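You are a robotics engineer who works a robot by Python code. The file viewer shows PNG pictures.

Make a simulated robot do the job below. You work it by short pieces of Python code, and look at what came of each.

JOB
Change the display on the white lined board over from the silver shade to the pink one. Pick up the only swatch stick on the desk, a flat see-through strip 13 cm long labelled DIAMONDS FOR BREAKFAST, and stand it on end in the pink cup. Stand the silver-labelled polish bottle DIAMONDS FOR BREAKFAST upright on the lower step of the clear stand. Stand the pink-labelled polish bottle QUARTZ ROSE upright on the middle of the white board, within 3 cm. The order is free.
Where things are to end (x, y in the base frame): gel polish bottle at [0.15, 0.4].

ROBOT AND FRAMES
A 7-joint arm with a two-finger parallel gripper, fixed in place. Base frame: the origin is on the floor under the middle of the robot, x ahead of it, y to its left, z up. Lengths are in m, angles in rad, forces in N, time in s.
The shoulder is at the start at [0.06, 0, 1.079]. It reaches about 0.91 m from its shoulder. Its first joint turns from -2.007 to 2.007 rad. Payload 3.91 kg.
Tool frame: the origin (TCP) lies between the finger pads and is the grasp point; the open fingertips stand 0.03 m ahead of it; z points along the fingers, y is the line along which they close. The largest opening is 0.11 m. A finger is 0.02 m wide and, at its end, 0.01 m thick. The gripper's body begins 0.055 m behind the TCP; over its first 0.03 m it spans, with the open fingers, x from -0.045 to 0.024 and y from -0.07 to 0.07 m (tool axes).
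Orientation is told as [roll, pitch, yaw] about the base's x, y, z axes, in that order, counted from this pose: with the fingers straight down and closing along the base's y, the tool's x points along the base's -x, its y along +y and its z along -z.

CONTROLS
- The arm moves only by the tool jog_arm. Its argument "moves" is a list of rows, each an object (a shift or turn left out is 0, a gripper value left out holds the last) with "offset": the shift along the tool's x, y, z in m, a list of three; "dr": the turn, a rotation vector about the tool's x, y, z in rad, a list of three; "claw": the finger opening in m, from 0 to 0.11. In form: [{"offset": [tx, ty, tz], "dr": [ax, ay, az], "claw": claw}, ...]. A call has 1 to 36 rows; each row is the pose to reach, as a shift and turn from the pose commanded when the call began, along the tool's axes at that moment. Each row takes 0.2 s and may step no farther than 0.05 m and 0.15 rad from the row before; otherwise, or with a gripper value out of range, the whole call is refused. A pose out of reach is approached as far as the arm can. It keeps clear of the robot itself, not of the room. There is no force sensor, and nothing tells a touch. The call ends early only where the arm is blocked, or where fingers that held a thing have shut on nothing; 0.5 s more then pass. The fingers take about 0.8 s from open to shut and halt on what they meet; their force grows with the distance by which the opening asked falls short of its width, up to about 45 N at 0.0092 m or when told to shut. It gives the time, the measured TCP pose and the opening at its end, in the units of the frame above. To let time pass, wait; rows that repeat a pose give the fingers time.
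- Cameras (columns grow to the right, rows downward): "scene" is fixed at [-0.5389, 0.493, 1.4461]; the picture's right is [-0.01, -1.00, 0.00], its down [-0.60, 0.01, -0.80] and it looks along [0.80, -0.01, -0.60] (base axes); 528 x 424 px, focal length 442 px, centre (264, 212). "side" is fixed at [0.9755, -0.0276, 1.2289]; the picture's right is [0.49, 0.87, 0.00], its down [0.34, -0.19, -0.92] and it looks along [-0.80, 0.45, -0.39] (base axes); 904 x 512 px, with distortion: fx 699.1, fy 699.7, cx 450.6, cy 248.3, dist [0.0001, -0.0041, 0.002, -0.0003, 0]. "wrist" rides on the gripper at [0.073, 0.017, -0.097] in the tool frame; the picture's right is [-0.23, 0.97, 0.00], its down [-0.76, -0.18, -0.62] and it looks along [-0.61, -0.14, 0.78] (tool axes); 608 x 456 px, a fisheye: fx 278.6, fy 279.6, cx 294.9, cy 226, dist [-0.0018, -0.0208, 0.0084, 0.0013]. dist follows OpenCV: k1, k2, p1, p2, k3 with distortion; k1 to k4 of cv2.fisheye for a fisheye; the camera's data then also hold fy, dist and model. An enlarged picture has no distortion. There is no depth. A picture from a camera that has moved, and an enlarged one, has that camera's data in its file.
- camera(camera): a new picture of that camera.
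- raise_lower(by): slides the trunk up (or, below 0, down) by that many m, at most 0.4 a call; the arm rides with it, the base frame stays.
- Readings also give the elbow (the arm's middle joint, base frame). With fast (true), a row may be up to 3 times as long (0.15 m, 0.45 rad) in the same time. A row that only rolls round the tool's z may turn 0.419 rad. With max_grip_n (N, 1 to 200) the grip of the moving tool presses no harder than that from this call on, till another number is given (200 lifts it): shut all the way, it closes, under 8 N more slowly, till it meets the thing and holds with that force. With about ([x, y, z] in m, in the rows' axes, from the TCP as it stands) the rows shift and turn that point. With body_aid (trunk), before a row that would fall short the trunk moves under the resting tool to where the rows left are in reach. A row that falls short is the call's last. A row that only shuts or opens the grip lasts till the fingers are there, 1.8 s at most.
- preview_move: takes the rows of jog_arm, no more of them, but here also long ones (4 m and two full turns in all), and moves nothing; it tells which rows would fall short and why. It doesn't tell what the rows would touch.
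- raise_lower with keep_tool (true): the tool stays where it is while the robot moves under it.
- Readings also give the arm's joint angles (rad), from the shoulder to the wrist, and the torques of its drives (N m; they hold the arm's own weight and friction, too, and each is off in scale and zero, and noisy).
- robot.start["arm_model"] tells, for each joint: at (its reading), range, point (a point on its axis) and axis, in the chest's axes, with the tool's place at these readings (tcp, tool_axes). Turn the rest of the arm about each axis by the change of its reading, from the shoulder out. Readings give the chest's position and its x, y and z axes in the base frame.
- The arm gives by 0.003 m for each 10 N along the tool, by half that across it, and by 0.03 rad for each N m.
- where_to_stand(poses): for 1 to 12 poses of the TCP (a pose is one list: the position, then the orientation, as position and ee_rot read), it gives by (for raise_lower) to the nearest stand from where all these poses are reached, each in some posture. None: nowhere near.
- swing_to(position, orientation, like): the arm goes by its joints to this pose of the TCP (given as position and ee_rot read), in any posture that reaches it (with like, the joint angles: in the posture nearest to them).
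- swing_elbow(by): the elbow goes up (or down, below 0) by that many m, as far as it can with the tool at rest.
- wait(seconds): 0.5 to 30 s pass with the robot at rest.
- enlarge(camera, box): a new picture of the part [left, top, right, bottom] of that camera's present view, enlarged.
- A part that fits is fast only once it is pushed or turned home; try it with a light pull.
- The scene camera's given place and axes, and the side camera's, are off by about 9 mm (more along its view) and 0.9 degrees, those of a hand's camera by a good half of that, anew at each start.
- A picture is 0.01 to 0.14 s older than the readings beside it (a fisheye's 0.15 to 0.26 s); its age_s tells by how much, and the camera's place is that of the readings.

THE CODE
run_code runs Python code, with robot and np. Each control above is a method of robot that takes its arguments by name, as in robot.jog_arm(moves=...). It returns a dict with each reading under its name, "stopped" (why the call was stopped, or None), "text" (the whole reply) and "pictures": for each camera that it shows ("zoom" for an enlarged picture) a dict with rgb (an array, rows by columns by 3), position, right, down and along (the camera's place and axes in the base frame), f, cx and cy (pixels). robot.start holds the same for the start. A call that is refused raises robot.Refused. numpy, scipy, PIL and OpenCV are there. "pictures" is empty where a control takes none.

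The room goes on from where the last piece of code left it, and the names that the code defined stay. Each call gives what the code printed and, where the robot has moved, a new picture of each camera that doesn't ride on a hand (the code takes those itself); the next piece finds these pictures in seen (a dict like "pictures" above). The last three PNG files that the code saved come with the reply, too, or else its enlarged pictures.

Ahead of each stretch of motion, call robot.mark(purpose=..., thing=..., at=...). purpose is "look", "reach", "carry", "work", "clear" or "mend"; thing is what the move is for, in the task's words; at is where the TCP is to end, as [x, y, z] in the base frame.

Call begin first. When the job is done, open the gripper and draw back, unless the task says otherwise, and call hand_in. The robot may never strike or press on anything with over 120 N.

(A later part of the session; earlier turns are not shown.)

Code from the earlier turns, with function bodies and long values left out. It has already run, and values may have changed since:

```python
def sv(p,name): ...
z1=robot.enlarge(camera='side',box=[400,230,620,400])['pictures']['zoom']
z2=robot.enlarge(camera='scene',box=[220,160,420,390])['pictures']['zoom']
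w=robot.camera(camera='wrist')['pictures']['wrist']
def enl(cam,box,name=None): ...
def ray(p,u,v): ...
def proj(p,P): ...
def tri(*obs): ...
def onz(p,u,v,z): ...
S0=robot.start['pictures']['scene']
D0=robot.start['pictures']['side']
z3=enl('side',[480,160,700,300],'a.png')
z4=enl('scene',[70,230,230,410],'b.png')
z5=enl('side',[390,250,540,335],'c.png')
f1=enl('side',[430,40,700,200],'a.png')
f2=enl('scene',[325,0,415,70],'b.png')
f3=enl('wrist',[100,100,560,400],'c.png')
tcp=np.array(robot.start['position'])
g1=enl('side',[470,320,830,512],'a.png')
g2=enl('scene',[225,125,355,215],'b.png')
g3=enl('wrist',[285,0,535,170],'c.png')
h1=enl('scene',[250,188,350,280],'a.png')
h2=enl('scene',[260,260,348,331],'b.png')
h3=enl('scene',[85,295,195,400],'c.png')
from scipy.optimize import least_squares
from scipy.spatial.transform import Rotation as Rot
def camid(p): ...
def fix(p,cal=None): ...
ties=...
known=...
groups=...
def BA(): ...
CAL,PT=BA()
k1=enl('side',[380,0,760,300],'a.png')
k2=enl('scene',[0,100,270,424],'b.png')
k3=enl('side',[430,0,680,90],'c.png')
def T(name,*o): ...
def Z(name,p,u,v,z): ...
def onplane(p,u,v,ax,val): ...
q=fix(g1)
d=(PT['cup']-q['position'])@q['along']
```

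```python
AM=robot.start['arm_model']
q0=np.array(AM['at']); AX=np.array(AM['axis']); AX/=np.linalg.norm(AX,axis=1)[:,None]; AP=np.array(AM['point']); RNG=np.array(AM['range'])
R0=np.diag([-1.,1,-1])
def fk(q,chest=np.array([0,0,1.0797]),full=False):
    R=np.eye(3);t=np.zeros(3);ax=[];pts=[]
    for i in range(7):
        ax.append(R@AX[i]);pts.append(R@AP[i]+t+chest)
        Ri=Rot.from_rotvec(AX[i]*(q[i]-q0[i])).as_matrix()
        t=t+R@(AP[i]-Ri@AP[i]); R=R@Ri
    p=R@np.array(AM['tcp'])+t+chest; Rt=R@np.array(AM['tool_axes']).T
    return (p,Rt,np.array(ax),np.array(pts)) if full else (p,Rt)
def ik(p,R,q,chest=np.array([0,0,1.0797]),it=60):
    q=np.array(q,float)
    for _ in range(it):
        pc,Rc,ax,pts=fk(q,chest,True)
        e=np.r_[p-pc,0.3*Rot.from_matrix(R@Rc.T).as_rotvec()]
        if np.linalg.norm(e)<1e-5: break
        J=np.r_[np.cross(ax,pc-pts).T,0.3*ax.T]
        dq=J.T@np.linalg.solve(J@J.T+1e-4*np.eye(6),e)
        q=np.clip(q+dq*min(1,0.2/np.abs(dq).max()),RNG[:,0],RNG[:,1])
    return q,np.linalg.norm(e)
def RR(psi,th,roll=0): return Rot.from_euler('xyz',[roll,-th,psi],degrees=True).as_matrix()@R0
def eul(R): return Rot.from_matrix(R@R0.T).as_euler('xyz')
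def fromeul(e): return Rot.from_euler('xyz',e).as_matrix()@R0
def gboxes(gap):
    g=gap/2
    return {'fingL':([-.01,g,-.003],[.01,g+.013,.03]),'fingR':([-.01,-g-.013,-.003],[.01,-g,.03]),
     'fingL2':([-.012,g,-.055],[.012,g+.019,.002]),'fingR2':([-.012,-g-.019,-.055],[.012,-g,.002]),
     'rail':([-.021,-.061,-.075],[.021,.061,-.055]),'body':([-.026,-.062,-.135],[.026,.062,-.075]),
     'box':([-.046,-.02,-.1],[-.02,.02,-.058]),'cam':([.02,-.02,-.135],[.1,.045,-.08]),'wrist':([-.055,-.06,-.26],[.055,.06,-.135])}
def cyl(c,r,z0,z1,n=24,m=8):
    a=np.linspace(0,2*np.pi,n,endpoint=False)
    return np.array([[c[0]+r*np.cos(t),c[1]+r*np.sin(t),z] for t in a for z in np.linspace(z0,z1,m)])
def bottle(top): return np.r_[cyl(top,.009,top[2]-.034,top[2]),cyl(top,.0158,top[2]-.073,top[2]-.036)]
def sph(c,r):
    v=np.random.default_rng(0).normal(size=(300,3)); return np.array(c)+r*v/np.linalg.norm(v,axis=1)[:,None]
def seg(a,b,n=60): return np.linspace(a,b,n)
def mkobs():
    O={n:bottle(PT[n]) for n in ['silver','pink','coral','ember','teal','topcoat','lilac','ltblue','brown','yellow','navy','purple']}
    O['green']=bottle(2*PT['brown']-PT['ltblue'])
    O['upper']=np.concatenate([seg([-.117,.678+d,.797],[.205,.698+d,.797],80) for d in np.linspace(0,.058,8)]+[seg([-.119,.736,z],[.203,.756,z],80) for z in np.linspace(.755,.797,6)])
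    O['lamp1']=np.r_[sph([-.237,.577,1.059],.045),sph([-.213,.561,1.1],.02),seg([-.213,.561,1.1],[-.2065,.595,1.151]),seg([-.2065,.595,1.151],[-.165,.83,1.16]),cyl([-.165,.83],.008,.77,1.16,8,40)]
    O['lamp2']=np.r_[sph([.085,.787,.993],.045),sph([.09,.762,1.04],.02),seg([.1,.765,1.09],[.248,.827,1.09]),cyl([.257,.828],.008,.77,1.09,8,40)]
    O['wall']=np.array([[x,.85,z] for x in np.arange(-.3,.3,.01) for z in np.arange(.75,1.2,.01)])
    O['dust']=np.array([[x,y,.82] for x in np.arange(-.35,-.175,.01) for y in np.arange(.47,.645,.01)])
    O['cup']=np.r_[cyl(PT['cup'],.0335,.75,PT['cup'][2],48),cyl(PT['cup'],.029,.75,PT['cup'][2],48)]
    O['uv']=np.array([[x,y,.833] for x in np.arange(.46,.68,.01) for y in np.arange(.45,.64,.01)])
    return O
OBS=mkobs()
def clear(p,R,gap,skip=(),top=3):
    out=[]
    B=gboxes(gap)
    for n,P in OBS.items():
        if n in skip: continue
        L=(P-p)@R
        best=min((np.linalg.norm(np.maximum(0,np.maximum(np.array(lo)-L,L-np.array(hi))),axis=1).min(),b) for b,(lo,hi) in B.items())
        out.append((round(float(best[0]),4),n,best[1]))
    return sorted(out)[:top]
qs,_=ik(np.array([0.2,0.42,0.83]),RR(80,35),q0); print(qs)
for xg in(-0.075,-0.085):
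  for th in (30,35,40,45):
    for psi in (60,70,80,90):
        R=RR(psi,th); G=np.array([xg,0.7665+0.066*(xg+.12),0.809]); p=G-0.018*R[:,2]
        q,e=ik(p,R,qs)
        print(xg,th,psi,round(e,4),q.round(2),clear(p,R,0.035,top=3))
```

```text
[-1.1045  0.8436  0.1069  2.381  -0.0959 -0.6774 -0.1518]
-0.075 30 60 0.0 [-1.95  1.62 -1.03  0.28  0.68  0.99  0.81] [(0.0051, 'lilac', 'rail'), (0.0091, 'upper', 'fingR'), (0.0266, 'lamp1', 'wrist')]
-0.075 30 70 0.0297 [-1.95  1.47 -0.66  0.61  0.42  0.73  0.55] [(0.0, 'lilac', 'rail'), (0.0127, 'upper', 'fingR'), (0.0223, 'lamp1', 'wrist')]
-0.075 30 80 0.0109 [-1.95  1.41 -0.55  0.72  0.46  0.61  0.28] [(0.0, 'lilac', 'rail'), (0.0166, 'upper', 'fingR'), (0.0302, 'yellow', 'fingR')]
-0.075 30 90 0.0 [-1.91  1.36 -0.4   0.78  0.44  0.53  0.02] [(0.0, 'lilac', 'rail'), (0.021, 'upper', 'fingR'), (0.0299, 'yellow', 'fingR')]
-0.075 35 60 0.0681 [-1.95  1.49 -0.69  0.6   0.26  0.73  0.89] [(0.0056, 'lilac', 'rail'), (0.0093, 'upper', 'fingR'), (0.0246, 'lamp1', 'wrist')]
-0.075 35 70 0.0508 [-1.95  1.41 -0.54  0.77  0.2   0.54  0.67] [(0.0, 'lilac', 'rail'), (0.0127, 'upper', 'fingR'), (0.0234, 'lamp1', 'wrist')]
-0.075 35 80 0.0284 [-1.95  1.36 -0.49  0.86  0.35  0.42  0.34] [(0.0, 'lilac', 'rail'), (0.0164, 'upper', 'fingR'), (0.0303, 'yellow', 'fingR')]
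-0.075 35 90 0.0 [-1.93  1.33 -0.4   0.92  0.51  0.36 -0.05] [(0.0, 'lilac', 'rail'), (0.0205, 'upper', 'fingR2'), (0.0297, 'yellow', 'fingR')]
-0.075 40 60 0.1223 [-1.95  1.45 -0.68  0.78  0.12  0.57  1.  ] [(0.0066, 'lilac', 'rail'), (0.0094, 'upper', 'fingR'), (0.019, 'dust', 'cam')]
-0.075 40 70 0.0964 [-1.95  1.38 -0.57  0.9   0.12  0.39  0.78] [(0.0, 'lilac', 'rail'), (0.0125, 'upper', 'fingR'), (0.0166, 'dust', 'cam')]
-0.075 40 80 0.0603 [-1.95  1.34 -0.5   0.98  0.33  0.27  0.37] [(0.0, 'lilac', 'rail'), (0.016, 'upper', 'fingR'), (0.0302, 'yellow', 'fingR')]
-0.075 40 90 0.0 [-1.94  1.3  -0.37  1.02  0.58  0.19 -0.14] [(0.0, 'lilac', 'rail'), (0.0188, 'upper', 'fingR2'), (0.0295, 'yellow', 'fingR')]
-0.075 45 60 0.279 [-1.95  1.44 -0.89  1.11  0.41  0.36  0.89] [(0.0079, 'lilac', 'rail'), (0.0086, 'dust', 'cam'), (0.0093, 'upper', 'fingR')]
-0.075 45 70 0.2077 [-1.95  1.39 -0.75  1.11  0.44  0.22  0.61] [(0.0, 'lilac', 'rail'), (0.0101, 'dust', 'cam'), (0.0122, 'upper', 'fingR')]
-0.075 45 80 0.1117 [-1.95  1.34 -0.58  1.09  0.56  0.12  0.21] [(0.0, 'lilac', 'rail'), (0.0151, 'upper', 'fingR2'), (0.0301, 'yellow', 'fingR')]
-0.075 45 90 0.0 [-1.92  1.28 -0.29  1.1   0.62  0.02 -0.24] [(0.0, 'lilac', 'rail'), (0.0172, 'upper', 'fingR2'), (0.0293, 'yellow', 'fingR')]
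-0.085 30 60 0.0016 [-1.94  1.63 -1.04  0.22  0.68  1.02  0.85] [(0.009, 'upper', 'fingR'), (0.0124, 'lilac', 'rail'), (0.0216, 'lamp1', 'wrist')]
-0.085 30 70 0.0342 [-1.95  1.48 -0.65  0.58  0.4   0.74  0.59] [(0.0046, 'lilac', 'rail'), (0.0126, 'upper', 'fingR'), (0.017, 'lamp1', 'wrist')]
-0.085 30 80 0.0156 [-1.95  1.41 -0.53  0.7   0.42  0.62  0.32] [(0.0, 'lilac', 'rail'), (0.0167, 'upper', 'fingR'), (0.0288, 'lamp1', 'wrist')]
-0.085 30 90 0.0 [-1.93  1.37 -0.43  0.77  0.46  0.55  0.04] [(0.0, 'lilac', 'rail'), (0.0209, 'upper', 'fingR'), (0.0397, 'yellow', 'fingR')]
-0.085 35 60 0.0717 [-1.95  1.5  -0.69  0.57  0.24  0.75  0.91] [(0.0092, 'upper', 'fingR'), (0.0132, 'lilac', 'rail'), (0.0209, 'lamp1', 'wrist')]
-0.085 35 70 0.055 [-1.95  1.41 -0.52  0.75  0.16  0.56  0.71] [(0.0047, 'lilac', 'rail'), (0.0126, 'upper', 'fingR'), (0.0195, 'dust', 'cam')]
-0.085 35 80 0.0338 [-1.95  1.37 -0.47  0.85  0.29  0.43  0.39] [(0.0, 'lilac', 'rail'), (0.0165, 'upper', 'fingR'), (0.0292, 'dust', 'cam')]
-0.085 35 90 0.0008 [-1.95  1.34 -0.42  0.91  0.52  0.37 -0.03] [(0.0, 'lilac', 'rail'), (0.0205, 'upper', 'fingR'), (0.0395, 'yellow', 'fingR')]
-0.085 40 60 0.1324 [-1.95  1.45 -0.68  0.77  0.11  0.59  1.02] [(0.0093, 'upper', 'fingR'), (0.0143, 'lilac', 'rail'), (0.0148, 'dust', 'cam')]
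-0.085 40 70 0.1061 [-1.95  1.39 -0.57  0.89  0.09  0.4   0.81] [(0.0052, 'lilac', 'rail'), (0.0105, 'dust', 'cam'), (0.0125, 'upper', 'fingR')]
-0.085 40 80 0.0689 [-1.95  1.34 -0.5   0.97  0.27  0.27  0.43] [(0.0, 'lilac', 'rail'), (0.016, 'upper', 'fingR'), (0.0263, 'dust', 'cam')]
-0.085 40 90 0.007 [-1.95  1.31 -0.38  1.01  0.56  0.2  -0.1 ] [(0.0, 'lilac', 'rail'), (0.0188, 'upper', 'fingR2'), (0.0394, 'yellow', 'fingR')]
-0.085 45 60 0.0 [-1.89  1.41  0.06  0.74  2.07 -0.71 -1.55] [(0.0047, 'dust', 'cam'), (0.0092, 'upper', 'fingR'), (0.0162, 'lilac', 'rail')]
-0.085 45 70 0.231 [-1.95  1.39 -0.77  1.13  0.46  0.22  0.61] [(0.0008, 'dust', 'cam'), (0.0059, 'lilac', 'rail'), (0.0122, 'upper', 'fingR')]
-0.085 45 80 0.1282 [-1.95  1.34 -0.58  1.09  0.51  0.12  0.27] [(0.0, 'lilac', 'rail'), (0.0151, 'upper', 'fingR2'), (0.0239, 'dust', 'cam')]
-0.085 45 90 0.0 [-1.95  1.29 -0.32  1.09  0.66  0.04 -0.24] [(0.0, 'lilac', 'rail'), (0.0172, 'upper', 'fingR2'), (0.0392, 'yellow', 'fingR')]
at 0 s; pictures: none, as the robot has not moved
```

```python
from scipy.interpolate import PchipInterpolator, CubicSpline
from scipy.spatial.transform import Slerp
from scipy.ndimage import gaussian_filter1d
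CMD=[np.array(robot.start['position']),fromeul(robot.start['ee_rot']),0.11]
LAST=robot.start
def plan(wps,start=None,v=0.04,wv=0.13,blend=1.0,vend=0.3,vstart=0.3,acc=0.25):
    """wps: list of (p,R,gap). returns list of (p,R,gap) rows, corners rounded, eased."""
    st=CMD if start is None else start
    W=[tuple(st)]+list(wps)
    P=np.array([a[0] for a in W],float);Rs=Rot.from_matrix([a[1] for a in W]);G=np.array([a[2] for a in W],float)
    L=np.maximum(np.linalg.norm(np.diff(P,axis=0),axis=1)/v,(Rs[:-1].inv()*Rs[1:]).magnitude()/wv); L=np.maximum(L,1e-3)
    s=np.r_[0,np.cumsum(L)]; N=2001; ss=np.linspace(0,s[-1],N)
    Pd=np.array([np.interp(ss,s,P[:,i]) for i in range(3)]).T; Q=Slerp(s,Rs)(ss).as_quat()
    for i in range(1,N):
        if Q[i]@Q[i-1]<0: Q[i]*=-1
    X=np.c_[Pd,Q,np.interp(ss,s,G)]
    if len(W)>2 and blend>0:
        Xp=np.r_[2*X[0]-X[:0:-1],X,2*X[-1]-X[-2::-1]]
        X=gaussian_filter1d(Xp,blend*0.5/ss[1],axis=0)[N-1:2*N-1]
    Rd=Rot.from_quat(X[:,3:7])
    d=np.maximum(np.linalg.norm(np.diff(X[:,:3],axis=0),axis=1)/v,(Rd[:-1].inv()*Rd[1:]).magnitude()/wv)+1e-9
    u=np.r_[0,np.cumsum(d)]
    n=1
    while True:
        k=np.arange(n); sp=np.minimum(1,np.minimum(vstart+acc*k,vend+acc*(n-1-k)))
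        if sp.sum()>=u[-1]: break
        n+=1
    tt=np.cumsum(sp)/sp.sum()*u[-1]
    Y=np.array([np.interp(tt,u,X[:,i]) for i in range(8)]).T
    return [(y[:3],Rot.from_quat(y[3:7]).as_matrix(),float(np.clip(y[7],0,0.11))) for y in Y]
def torows(path):
    p0,Rc,g=CMD; out=[]
    for p,R,gg in path:
        r={'offset':(Rc.T@(p-p0)).tolist(),'dr':Rot.from_matrix(Rc.T@R).as_rotvec().tolist()}
        if abs(gg-g)>1e-5: r['claw']=round(gg,5); g=gg
        out.append(r)
    return out
def run(path,**kw):
    global LAST
    assert len(path)<=36,len(path)
    r=robot.jog_arm(moves=torows(path),**kw); LAST=r
    CMD[:]=[np.array(path[-1][0]),np.array(path[-1][1]),path[-1][2]]
    print(r['text']); print('cmd',CMD[0],eul(CMD[1]),'err',np.array(r['position'])-CMD[0],Rot.from_matrix(fromeul(r['ee_rot'])@CMD[1].T).as_rotvec())
    return r
def pv(path):
    r=robot.preview_move(moves=torows(path)); print(r['text']); return r
Rp=RR(70,35); Gs=np.array([*PT['silver'][:2],0.810]); pg=Gs-0.020*Rp[:,2]
pre=pg-0.05*Rp[:,2]
print(clear(pg,Rp,0.04,skip=['silver']))
Rq=RR(60,35); Gq=np.array([-0.087,0.771,0.811]); pq=Gq-0.020*Rq[:,2]
print(clear(pq,Rq,0.032,top=6))
path1=plan([(pre-0.05*Rp[:,2]+[0.02,0,0.01],Rp,0.04),(pre,Rp,0.04)])
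print(len(path1)); r=pv(path1); print(r.keys())
r=pv([(pre,Rp,.04),(pg,Rp,.04),(pg+[0,0,.1],Rp,.04),(pq+[0,0,.08],Rq,.04),(pq,Rq,.04)])
print(robot.where_to_stand(poses=[[*pq,*eul(Rq)],[*(pq+[0,0,.08]),*eul(Rq)],[*pg,*eul(Rp)]])['text'])
for z in (0.85,0.9,0.95): Z('disc',S0,439,230,z)
```

```text
[(0.0164, 'coral', 'fingL'), (0.031, 'ember', 'fingR'), (0.0364, 'teal', 'fingR')]
[(0.0129, 'upper', 'fingR'), (0.0174, 'lilac', 'rail'), (0.0179, 'lamp1', 'wrist'), (0.0259, 'dust', 'cam'), (0.0446, 'yellow', 'fingR'), (0.0527, 'wall', 'fingL')]
16
every row is in reach
dict_keys(['stopped', 'text', 'every row is in reach', 'pictures'])
every row is in reach
by: None
disc [0.1853 0.15   0.85  ]
disc [0.1238 0.1803 0.9   ]
disc [0.0623 0.2105 0.95  ]
at 0 s; pictures: scene, side
```

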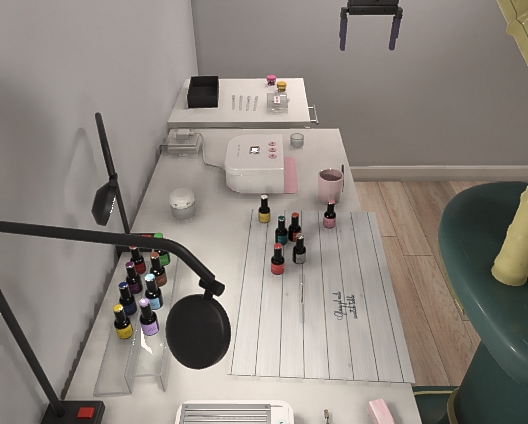

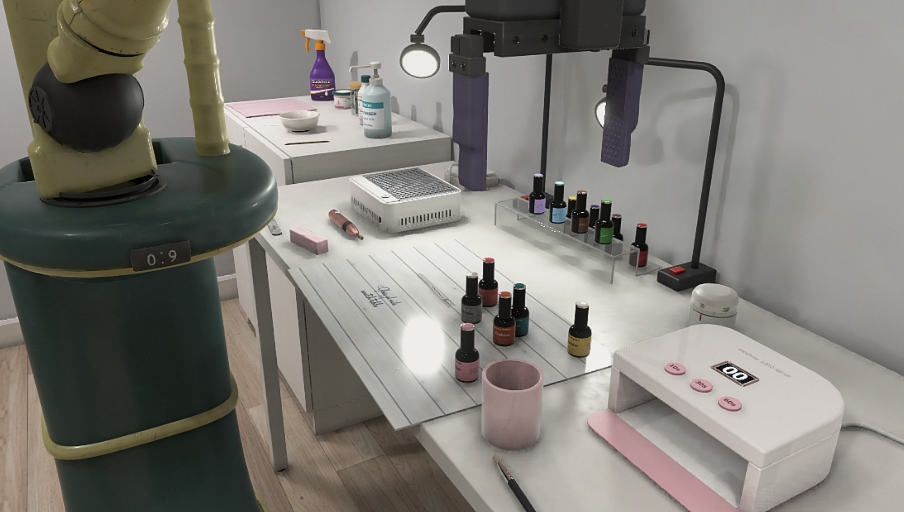

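```python
for nm,(p,R) in {'place':(pq,Rq),'above':(pq+[0,0,.08],Rq),'grasp':(pg,Rp),'pre':(pre,Rp)}.items():
    print(nm,robot.where_to_stand(poses=[[*p,*eul(R)]])['text'])
for th in (30,35,38,42):
    for psi in (50,55,60,65):
        Ra=RR(70,th);Rb=RR(psi,th); a=Gs-.02*Ra[:,2]; b=Gq-.02*Rb[:,2]
        r=robot.preview_move(moves=torows([(a-.05*Ra[:,2],Ra,.04),(a,Ra,.04),(a+[0,0,.1],Ra,.04),(b+[0,0,.08],Rb,.04),(b,Rb,.04)]))
        print(th,psi,r['text'],'|',robot.where_to_stand(poses=[[*b,*eul(Rb)]])['text'],robot.where_to_stand(poses=[[*a,*eul(Ra)]])['text'],clear(b,Rb,0.032,top=4))
```

```text
place by: None
above by: None
grasp by: 0.0
pre by: 0.0
30 50 would fall short: row 4, 5 (row 4: the arm is stretched; short by 0.017 m and 0.017 rad; no clear posture reaches the last pose from here; it does with the tool turned by [0.297, 0.349, 0.262] rad about the base axes; with body_aid the robot looks for a place from which the rows are in reach) | by: None by: 0.0 [(0.0098, 'upper', 'fingR'), (0.0215, 'lamp1', 'wrist'), (0.0237, 'lilac', 'rail'), (0.0363, 'dust', 'cam')]
30 55 would fall short: row 4, 5 (row 4: the arm is stretched; short by 0.009 m and 0.0 rad; no clear posture reaches the last pose from here; it does with the tool turned by [0.262, 0.367, 0.262] rad about the base axes; with body_aid the robot looks for a place from which the rows are in reach) | by: None by: 0.0 [(0.0111, 'upper', 'fingR'), (0.0204, 'lilac', 'rail'), (0.0219, 'lamp1', 'wrist'), (0.0366, 'dust', 'cam')]
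30 60 would fall short: row 5 (row 5: the arm would meet the robot's body; short by 0.029 m and 0.0 rad; the last pose is in reach with the trunk moved by -0.1 m; with body_aid the robot looks for a place from which the rows are in reach) | by: None by: 0.0 [(0.0127, 'upper', 'fingR'), (0.0167, 'lilac', 'rail'), (0.0199, 'lamp1', 'wrist'), (0.0362, 'dust', 'cam')]
30 65 every row is in reach | by: None by: 0.0 [(0.0128, 'lilac', 'rail'), (0.0143, 'upper', 'fingR'), (0.0165, 'lamp1', 'wrist'), (0.0349, 'dust', 'cam')]
35 50 would fall short: row 4, 5 (row 4: the arm is stretched; short by 0.011 m and 0.0 rad; no clear posture reaches the last pose from here; it does with the tool turned by [0.279, 0.332, 0.297] rad about the base axes; with body_aid the robot looks for a place from which the rows are in reach) | by: None by: 0.0 [(0.0101, 'upper', 'fingR'), (0.0203, 'lamp1', 'wrist'), (0.0253, 'lilac', 'rail'), (0.026, 'dust', 'cam')]
35 55 would fall short: row 5 (row 5: the arm would meet the robot's body; short by 0.039 m and 0.0 rad; the last pose is in reach with the trunk moved by -0.05 m; with body_aid the robot looks for a place from which the rows are in reach) | by: None by: 0.0 [(0.0114, 'upper', 'fingR'), (0.0197, 'lamp1', 'wrist'), (0.0214, 'lilac', 'rail'), (0.0264, 'dust', 'cam')]
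35 60 every row is in reach | by: None by: 0.0 [(0.0129, 'upper', 'fingR'), (0.0174, 'lilac', 'rail'), (0.0179, 'lamp1', 'wrist'), (0.0259, 'dust', 'cam')]
35 65 every row is in reach | by: None by: 0.0 [(0.0131, 'lilac', 'rail'), (0.0145, 'upper', 'fingR'), (0.0154, 'lamp1', 'wrist'), (0.0244, 'dust', 'cam')]
38 50 would fall short: row 4, 5 (row 4: the arm is stretched; short by 0.011 m and 0.0 rad; no clear posture reaches the last pose from here; it does with the tool turned by [0.262, 0.314, 0.314] rad about the base axes; with body_aid the robot looks for a place from which the rows are in reach) | by: None by: 0.0 [(0.0103, 'upper', 'fingR'), (0.0206, 'dust', 'cam'), (0.0224, 'lamp1', 'wrist'), (0.0269, 'lilac', 'rail')]
38 55 every row is in reach | by: None by: 0.0 [(0.0115, 'upper', 'fingR'), (0.0211, 'dust', 'cam'), (0.0219, 'lamp1', 'wrist'), (0.0222, 'lilac', 'rail')]
38 60 every row is in reach | by: None by: 0.0 [(0.013, 'upper', 'fingR'), (0.0179, 'lilac', 'rail'), (0.0204, 'lamp1', 'wrist'), (0.0205, 'dust', 'cam')]
38 65 every row is in reach | by: None by: 0.0 [(0.0134, 'lilac', 'rail'), (0.0145, 'upper', 'fingR'), (0.0178, 'lamp1', 'wrist'), (0.019, 'dust', 'cam')]
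42 50 would fall short: row 5 (row 5: the arm would meet the robot's body; short by 0.05 m and 0.0 rad; the last pose is in reach with the trunk moved by -0.1 m; with body_aid the robot looks for a place from which the rows are in reach) | by: None by: 0.0 [(0.0104, 'upper', 'fingR'), (0.013, 'dust', 'cam'), (0.024, 'lamp1', 'wrist'), (0.0292, 'lilac', 'rail')]
42 55 every row is in reach | by: None by: 0.0 [(0.0116, 'upper', 'fingR'), (0.0134, 'dust', 'cam'), (0.0237, 'lamp1', 'wrist'), (0.0238, 'lilac', 'rail')]
42 60 every row is in reach | by: None by: 0.0 [(0.0128, 'dust', 'cam'), (0.013, 'upper', 'fingR'), (0.0189, 'lilac', 'rail'), (0.0224, 'lamp1', 'wrist')]
42 65 every row is in reach | by: -0.1 by: 0.0 [(0.0114, 'dust', 'cam'), (0.0141, 'lilac', 'rail'), (0.0145, 'upper', 'fingR'), (0.0198, 'lamp1', 'wrist')]
at 0 s; pictures: scene, side
```

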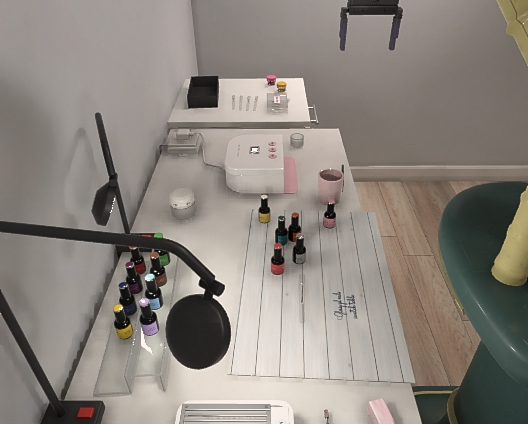

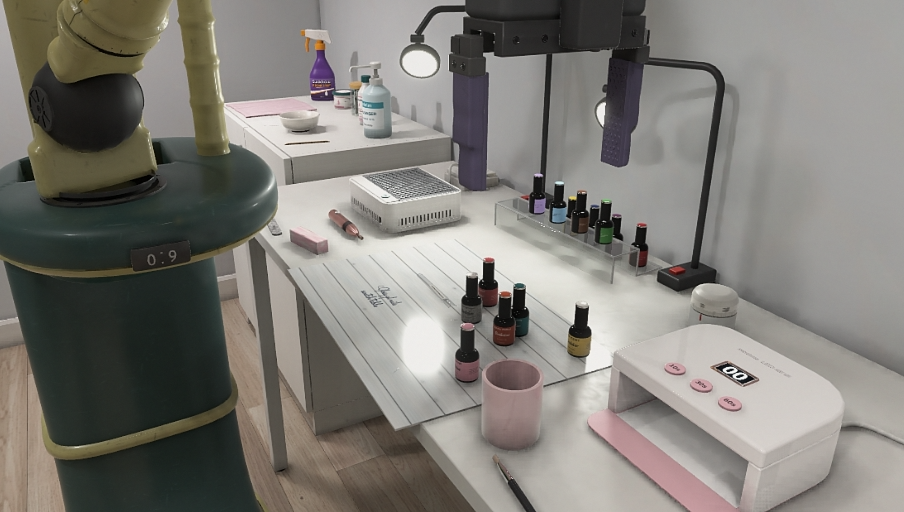

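```python
TH=38
Rp=RR(72,TH); Gs=np.array([*PT['silver'][:2],0.810]); pg=Gs-0.020*Rp[:,2]; pre=pg-0.045*Rp[:,2]
path1=plan([(pre-0.05*Rp[:,2]+[0.02,0,0.01],Rp,0.042),(pre,Rp,0.042)],blend=1.5)
print(min(clear(*a,top=1) for a in path1))
robot.mark(purpose='reach',thing='silver-labelled polish bottle DIAMONDS FOR BREAKFAST',at=pg.tolist())
run(path1)
w1=robot.camera(camera='wrist')['pictures']['wrist']; sv(w1,'a.png')
print(proj(fix(w1),[PT[n] for n in ['silver','coral','ember','teal','pink','label0','label1']]))
```

```text
[(0.0264, 'silver', 'fingR')]
time: 3.1
position: [0.2306, 0.3629, 0.9187]
ee_rot: [0.035, -0.624, 1.149]
finger_gap: 0.045
joint angles: [-0.995, 0.536, 0.131, 2.564, -0.009, -0.574, -0.065]
joint torques: [-0.08, -14.29, 0.55, -1.95, -0.34, -0.77, 0.02]
elbow: [0.1814, 0.1975, 1.3909]
out of reach, approached as far as the arm can: row 13 (row 13: joint 4 at its end (1 is at the shoulder); short by 0.019 m and 0.052 rad)
joints allow a turn about the tool's z of: [4.887, -3.84]
trunk travel left (down, up): [-0.664, 0.326]
chest position: [-0.0001, -0.0002, 1.0797]
chest axes: [[1.0, 0.0, -0.0003], [0.0, 1.0, 0.0003], [0.0003, -0.0003, 1.0]]
cmd [0.1915 0.3977 0.8612] [-0.     -0.6632  1.2566] err [ 0.0391 -0.0348  0.0575] [-0.0265  0.0402 -0.0866]
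[[352.2926 106.5592]
 [406.2054 120.3519]
 [279.1967 148.5715]
 [309.2675 155.3829]
 [160.5712 139.8458]
 [455.9588   1.6519]
 [404.2238  14.7519]]
at 3 s; pictures: scene, side, a.png
```

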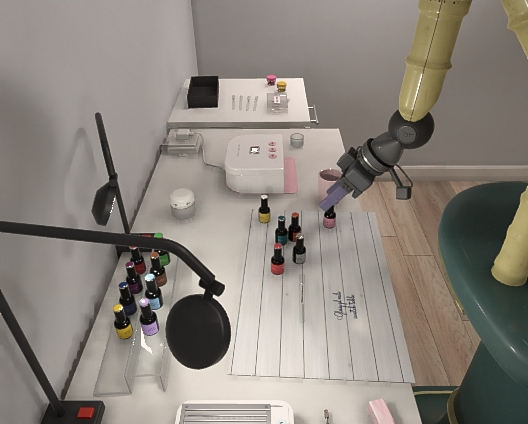

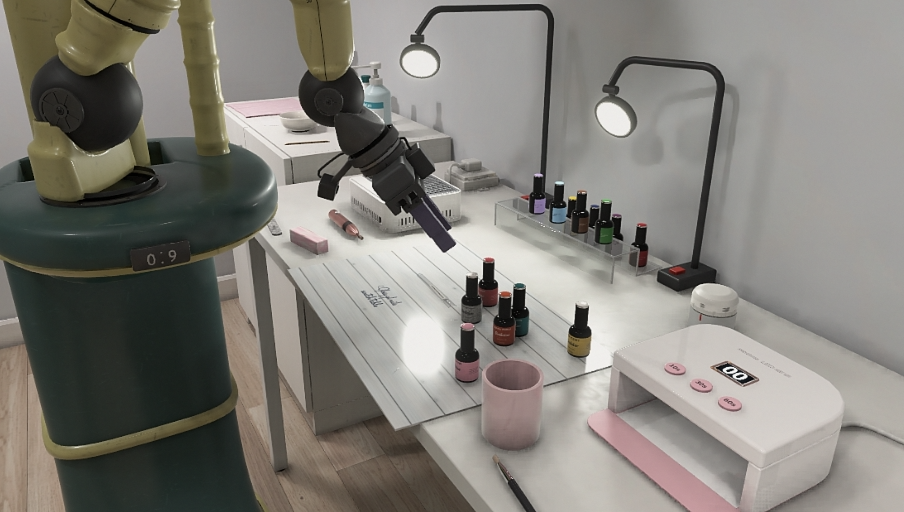

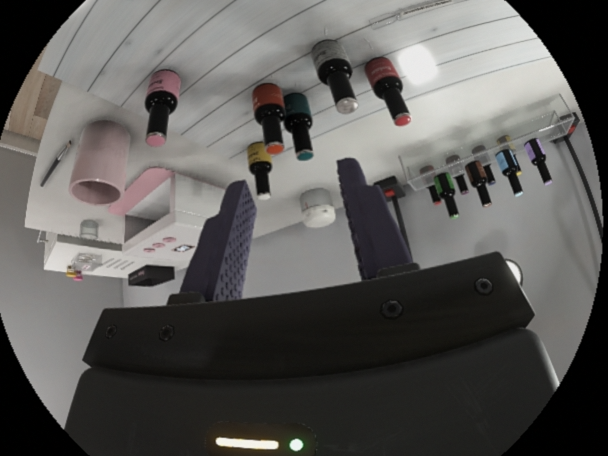

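```python
CMD[:]=[np.array(LAST['position']),fromeul(LAST['ee_rot']),0.045]
print(robot.preview_move(moves=[{'offset':[0,0,0.001]}])['text'])
m1=enl('wrist',[230,30,430,210],'a.png')
m2=enl('wrist',[440,85,590,235],'b.png')
m3=enl('wrist',[50,60,220,260],'c.png')
for m,ns in ((m1,['silver','coral','ember','teal','topcoat']),(m2,['lilac','ltblue','brown','st_top1','st_foot1','st_top2']),(m3,['pink','cup','b10','b30','b60'])):
    print(m['f'],dict(zip(ns,proj(fix(m),[PT[n] for n in ns]).round(1).tolist())))
```

```text
every row is in reach
639.5 {'silver': [328.0, 331.5], 'coral': [470.8, 357.6], 'ember': [148.2, 445.7], 'teal': [218.9, 462.5], 'topcoat': [120.0, 558.5]}
276.3 {'lilac': [382.6, 527.7], 'ltblue': [307.5, 548.8], 'brown': [246.8, 565.9], 'st_top1': [505.7, 400.3], 'st_foot1': [472.8, 362.7], 'st_top2': [462.8, 438.9]}
482.3 {'pink': [478.9, 345.2], 'cup': [323.9, 441.8], 'b10': [510.5, 539.5], 'b30': [486.1, 550.4], 'b60': [463.6, 560.4]}
at 3 s; pictures: scene, side, a.png, b.png, c.png
```

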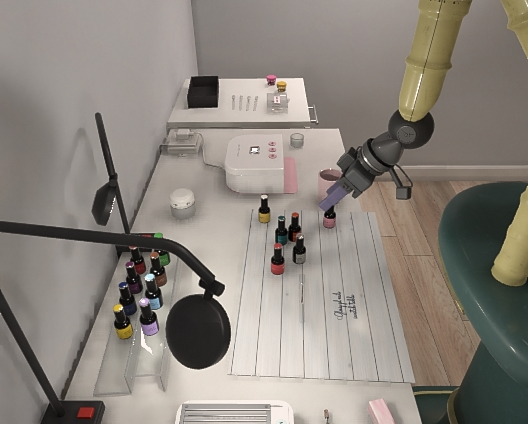

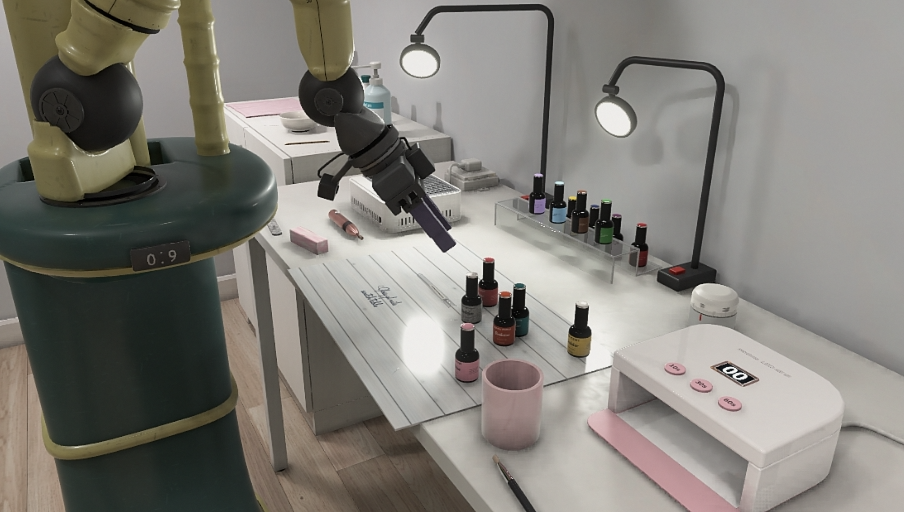

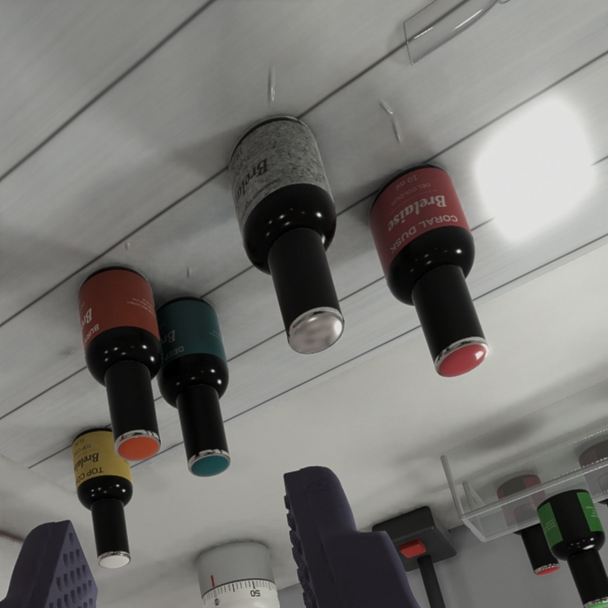

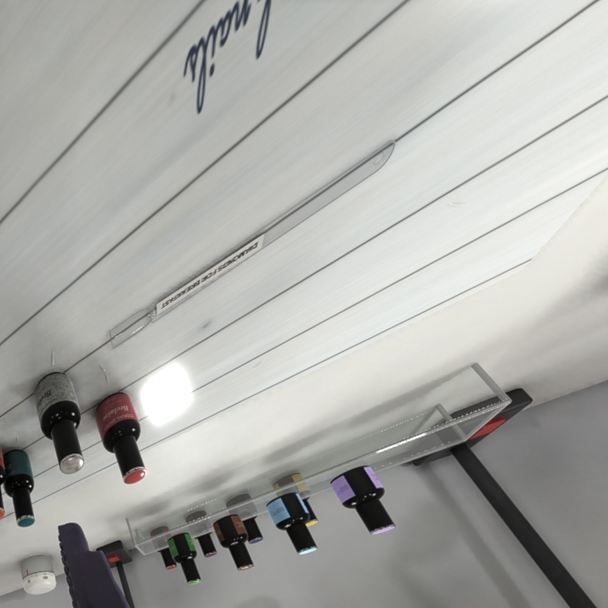

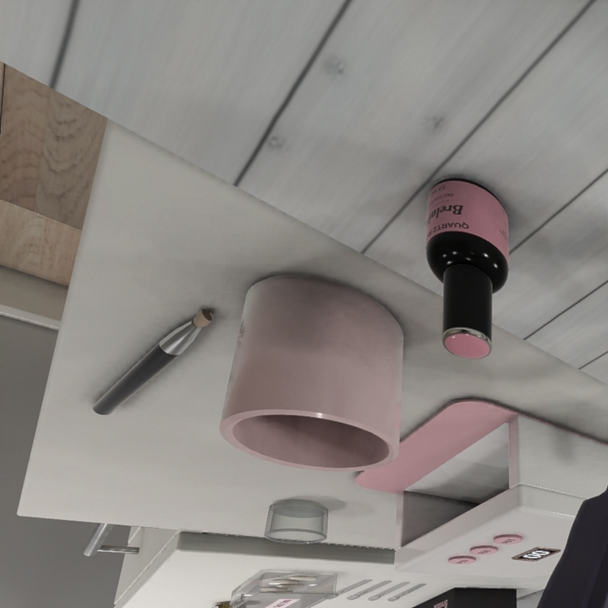

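```python
n1=enl('side',[350,175,500,260],'a.png')
n2=enl('scene',[300,150,388,221],'b.png')
n3=enl('side',[280,50,480,260],'c.png')
pose1=(np.array(LAST['position']),fromeul(LAST['ee_rot']),LAST['finger_gap'])
def tipc(pose,sx,sy,g=(-0.0005,0.0004,0.0003)):
    p,R,gap=pose; return p+R@[sx*(0.01+g[0]),sy*(gap/2+0.001+g[1]),0.03-g[2]]
for m in (n1,n2,m1):
    print({(sx,sy):proj(fix(m),tipc(pose1,sx,sy))[0].round(1).tolist() for sx in(-1,1) for sy in(-1,1)})
print(LAST['finger_gap'],LAST['position'],LAST['ee_rot'])
```

```text
{(-1, -1): [640.7, 419.3], (-1, 1): [616.6, 333.1], (1, -1): [567.9, 470.0], (1, 1): [547.2, 381.8]}
{(-1, -1): [164.8, 239.8], (-1, 1): [125.0, 307.5], (1, -1): [203.4, 274.9], (1, 1): [165.1, 343.9]}
{(-1, -1): [87.6, 587.2], (-1, 1): [284.3, 548.5], (1, -1): [60.4, 519.2], (1, 1): [272.4, 473.8]}
0.045 [0.2306, 0.3629, 0.9187] [0.035, -0.624, 1.149]
at 3 s; pictures: a.png, b.png, c.png
```

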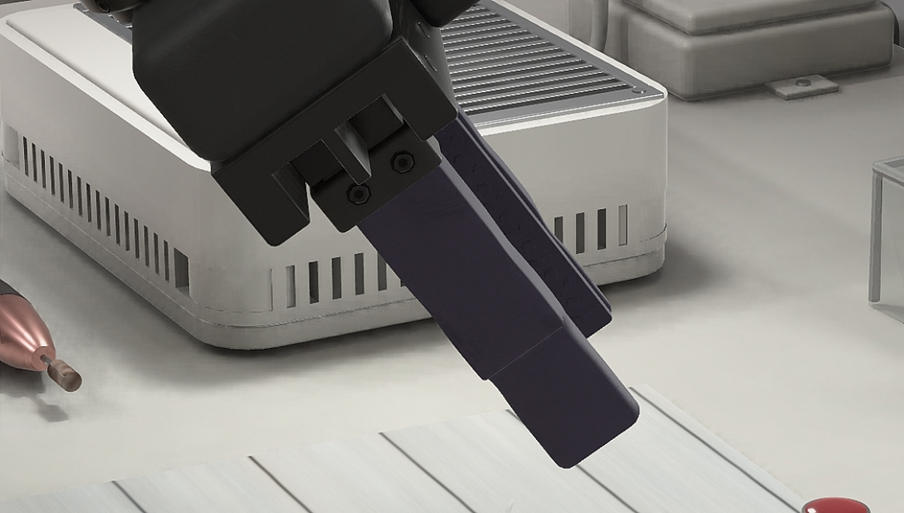

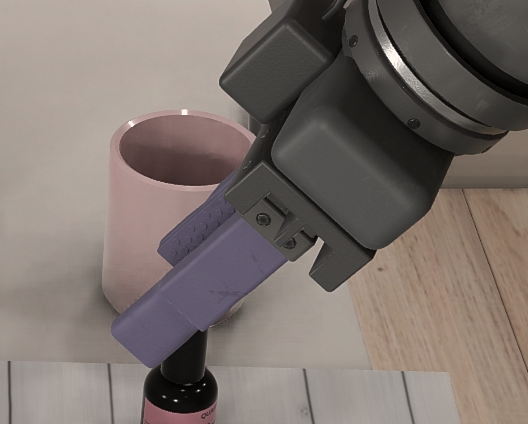

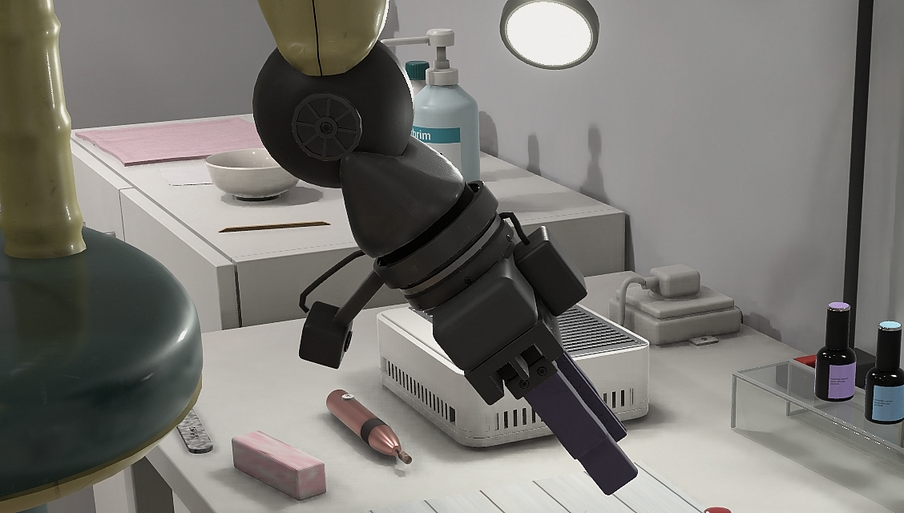

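```python
pose0=(tcp,R0,0.11)
POSES=[pose0,pose1]; WP={id(g3):0,id(f3):0,id(m1):1,id(m2):1,id(m3):1}
for n,o in {'silver':(m1,316.5,333),'coral':(m1,462.5,359),'ember':(m1,138.5,447),'teal':(m1,210,465),'topcoat':(m1,114.5,561),
 'lilac':(m2,382,529),'ltblue':(m2,307,551),'brown':(m2,246,567),'st_top1':(m2,510,401),'st_foot1':(m2,474,364),'st_top2':(m2,465,440),
 'stick0':(m2,391,150),'label0':(m2,263,242),'label1':(m2,157,310),
 'pink':(m3,467.5,345),'cup':(m3,309,440),'b10':(m3,507,540),'b30':(m3,483.5,551),'b60':(m3,461,560.5),'desk_corner':(m3,18,516)}.items(): ties[n].append(o)
ties['bc3']=[(n1,640,385),(z2,93,395),(m2,532,260)]
ties['st_top1'].append((n1,876,166)); ties['st_foot1'].append((n1,874,301))
KN=[(p,u,v,0,-sx,sy) for p,u,v,sx,sy in known]+[(n1,613,320,1,-1,1),(n2,157,249,1,-1,-1),(m1,69,520,1,1,-1),(m1,97,587,1,-1,-1),(m1,284,475,1,1,1)]
def BA():
    names=list(ties); K=len(POSES)
    P0=np.array([tri(*[(fix(p),u,v) for p,u,v in ties[n]])[0] for n in names])
    def res(x,verbose=False):
        cal=x[:18].reshape(3,6); g=x[18:21]; E=x[21:21+6*K].reshape(K,6); P=x[21+6*K:].reshape(-1,3); r=[]
        sig=np.array([[.006,.006,.01,.011,.011,.011]]*2+[[.0035,.0035,.005,.006,.006,.006]])
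        r+=list((cal/sig).ravel()); r+=list(g/[0.001,0.001,0.0007]); r+=list((E/[.0005,.0005,.0005,.002,.002,.002]).ravel())
        cache={}; ER=[Rot.from_rotvec(e[3:]).as_matrix() for e in E]
        def F(p):
            if id(p) not in cache:
                q=fix(p,cal)
                if camid(p)==2:
                    k=WP[id(p)]; c=POSES[k][0]
                    q['position']=c+E[k,:3]+ER[k]@(q['position']-c)
                    for a in('right','down','along'): q[a]=ER[k]@q[a]
                cache[id(p)]=q
            return cache[id(p)]
        for n,X in zip(names,P):
            for p,u,v in ties[n]:
                e=proj(F(p),X)[0]-[u,v]; s=np.hypot(0.8,0.0003*p['f']/np.linalg.norm(X-p['position']))
                r+=list(e/s)
                if verbose and np.abs(e).max()>2: print(n,camid(p),e)
        for p,u,v,k,sx,sy in KN:
            X=tipc((POSES[k][0]+E[k,:3],ER[k]@POSES[k][1],POSES[k][2]),sx,sy,g)
            e=proj(F(p),X)[0]-[u,v]; r+=list(e/2.5)
            if verbose and np.abs(e).max()>2: print('k',k,camid(p),e)
        for G in groups:
            z=np.array([P[names.index(n),2] for n in G]); r+=list((z-z.mean())/0.0005)
        return np.array(r)
    s=least_squares(res,np.r_[CAL.ravel(),0,0,0,np.zeros(6*K),P0.ravel()],loss='soft_l1',f_scale=2,x_scale=0.01,max_nfev=30)
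    res(s.x,True)
    cov=np.linalg.inv(s.jac.T@s.jac); sd=np.sqrt(np.diag(cov))
    print(s.x[:18].reshape(3,6),s.x[18:21],'\n',s.x[21:21+6*K].reshape(K,6))
    PT={}
    for n,X,e in zip(names,s.x[21+6*K:].reshape(-1,3),sd[21+6*K:].reshape(-1,3)): print(n,X,e); PT[n]=X
    return s.x[:18].reshape(3,6),PT
CAL,PT=BA()
```

```text
cup 1 [-2.1026 -0.1745]
cup 0 [2.5117 1.404 ]
cup 2 [0.1219 3.6391]
cup 2 [3.8501 1.6027]
bc3 0 [1.6507 3.4345]
label1 1 [ 3.3346 -0.2594]
k 0 0 [-2.0199 -0.6875]
k 0 2 [3.9723 0.0522]
k 0 2 [3.091  1.1992]
k 1 1 [4.2678 3.6852]
k 1 2 [-2.688  -0.6805]
k 1 2 [-3.4623 -1.0547]
[[-0.0026  0.0023  0.0262  0.0047 -0.0226 -0.0035]
 [ 0.0012 -0.0015 -0.0029  0.0044 -0.0095 -0.0069]
 [-0.0021  0.0016  0.0058  0.0002 -0.0004 -0.0024]] [-0.0008 -0.      0.    ] 
 [[ 0.0004 -0.     -0.0007  0.0047 -0.002  -0.    ]
 [-0.0005  0.      0.0007 -0.0031 -0.0018 -0.0011]]
silver [0.209  0.4322 0.8224] [0.0008 0.0008 0.0009]
pink [0.3347 0.3517 0.8225] [0.0007 0.0007 0.0009]
coral [0.1756 0.4804 0.8226] [0.0009 0.0009 0.0009]
ember [0.2834 0.4396 0.8224] [0.0008 0.0008 0.0009]
teal [0.2711 0.4704 0.8226] [0.0008 0.0008 0.0009]
topcoat [0.355  0.5106 0.8227] [0.0009 0.0009 0.001 ]
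lilac [-0.0201  0.7061  0.8697] [0.0015 0.0015 0.0011]
ltblue [0.0381 0.7099 0.8698] [0.0015 0.0014 0.0011]
brown [0.0953 0.714  0.8697] [0.0014 0.0014 0.0011]
yellow [0.0063 0.7677 0.8243] [0.0016 0.0016 0.0012]
navy [0.0629 0.7736 0.824 ] [0.0016 0.0016 0.0012]
purple [0.1191 0.7751 0.8241] [0.0015 0.0015 0.0012]
cup [0.4512 0.3384 0.8222] [0.0009 0.0008 0.001 ]
b10 [0.5348 0.4896 0.8323] [0.0009 0.0009 0.001 ]
b30 [0.5708 0.4897 0.8323] [0.001  0.0009 0.001 ]
b60 [0.6071 0.4897 0.8322] [0.0011 0.001  0.001 ]
disp [0.5707 0.5399 0.8305] [0.0011 0.0011 0.0011]
st_top1 [-0.108   0.6714  0.7965] [0.0016 0.0015 0.0011]
st_foot1 [-0.1086  0.6728  0.7494] [0.0017 0.0016 0.0012]
st_top2 [-0.1116  0.7285  0.7975] [0.0017 0.0016 0.0012]
bc1 [-0.0926  0.2539  0.7503] [0.0016 0.0015 0.0012]
bc2 [0.3885 0.2286 0.7501] [0.0014 0.0011 0.0012]
bc3 [-0.0804  0.5689  0.7499] [0.0017 0.0015 0.0012]
bc4 [0.4029 0.5476 0.75  ] [0.0012 0.0011 0.0012]
brush_tip [0.4801 0.2994 0.7535] [0.0012 0.001  0.0015]
brush_end [0.6199 0.2802 0.7535] [0.0017 0.0011 0.0016]
desk_corner [0.8661 0.263  0.7496] [0.0027 0.0014 0.0013]
stick0 [0.0324 0.4353 0.7514] [0.0011 0.0011 0.0011]
label0 [0.0804 0.4334 0.7526] [0.001  0.001  0.0011]
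label1 [0.1333 0.4283 0.7527] [0.001  0.001  0.0011]
at 3 s; pictures: none, as the robot has not moved
```

```python
OBS=mkobs(); OBS['upper']+= [0.007,-0.007,0]; 
for n in('lamp1','lamp2','wall','dust'): OBS[n]+=[0.008,-0.006,0]
def go(path,**kw):
    r=robot.preview_move(moves=torows(path))
    if 'every row is in reach' not in r['text']:
        print('NOT RUN:',r['text']); return None
    return run(path,**kw)
Rp=RR(70,TH); Gs=np.array([0.2085,0.4325,0.8105]); pg=Gs-0.020*Rp[:,2]
path=plan([(pg-0.035*Rp[:,2],Rp,0.045),(pg,Rp,0.045)],v=0.03,blend=0.7)
print(len(path),[clear(*a,top=1) for a in path])
if go(path):
    o1=enl('wrist',[220,60,420,260],'a.png'); o2=enl('side',[410,250,560,335],'b.png'); o3=enl('scene',[260,205,348,276],'c.png')
    for m in(o1,o2,o3): print(proj(fix(m),PT['silver']))
```

```text
7 [[(0.0702, 'silver', 'fingL')], [(0.0579, 'silver', 'fingL')], [(0.0404, 'silver', 'fingL')], [(0.0225, 'silver', 'fingL')], [(0.0137, 'silver', 'fingR')], [(0.013, 'silver', 'fingR')], [(0.012, 'silver', 'fingR')]]
time: 5.0
position: [0.2036, 0.4222, 0.8283]
ee_rot: [-0.002, -0.657, 1.224]
finger_gap: 0.045
joint angles: [-1.152, 0.862, 0.113, 2.393, 0.101, -0.771, -0.126]
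joint torques: [0.21, -17.39, 0.54, -1.26, -0.27, -0.68, 0.0]
elbow: [0.1828, 0.296, 1.302]
joints allow a turn about the tool's z of: [4.887, -2.618]
trunk travel left (down, up): [-0.664, 0.326]
chest position: [-0.0004, 0.0001, 1.0797]
chest axes: [[1.0, 0.0, 0.0], [0.0, 1.0, 0.0], [0.0, 0.0, 1.0]]
cmd [0.2043 0.4209 0.8263] [ 0.     -0.6632  1.2217] err [-0.0007  0.0013  0.002 ] [-0.0064  0.0006  0.001 ]
[[222.5003 483.2494]]
[[374.3235 148.5901]]
[[241.3433 181.774 ]]
at 5 s; pictures: scene, side, a.png, b.png, c.png
```

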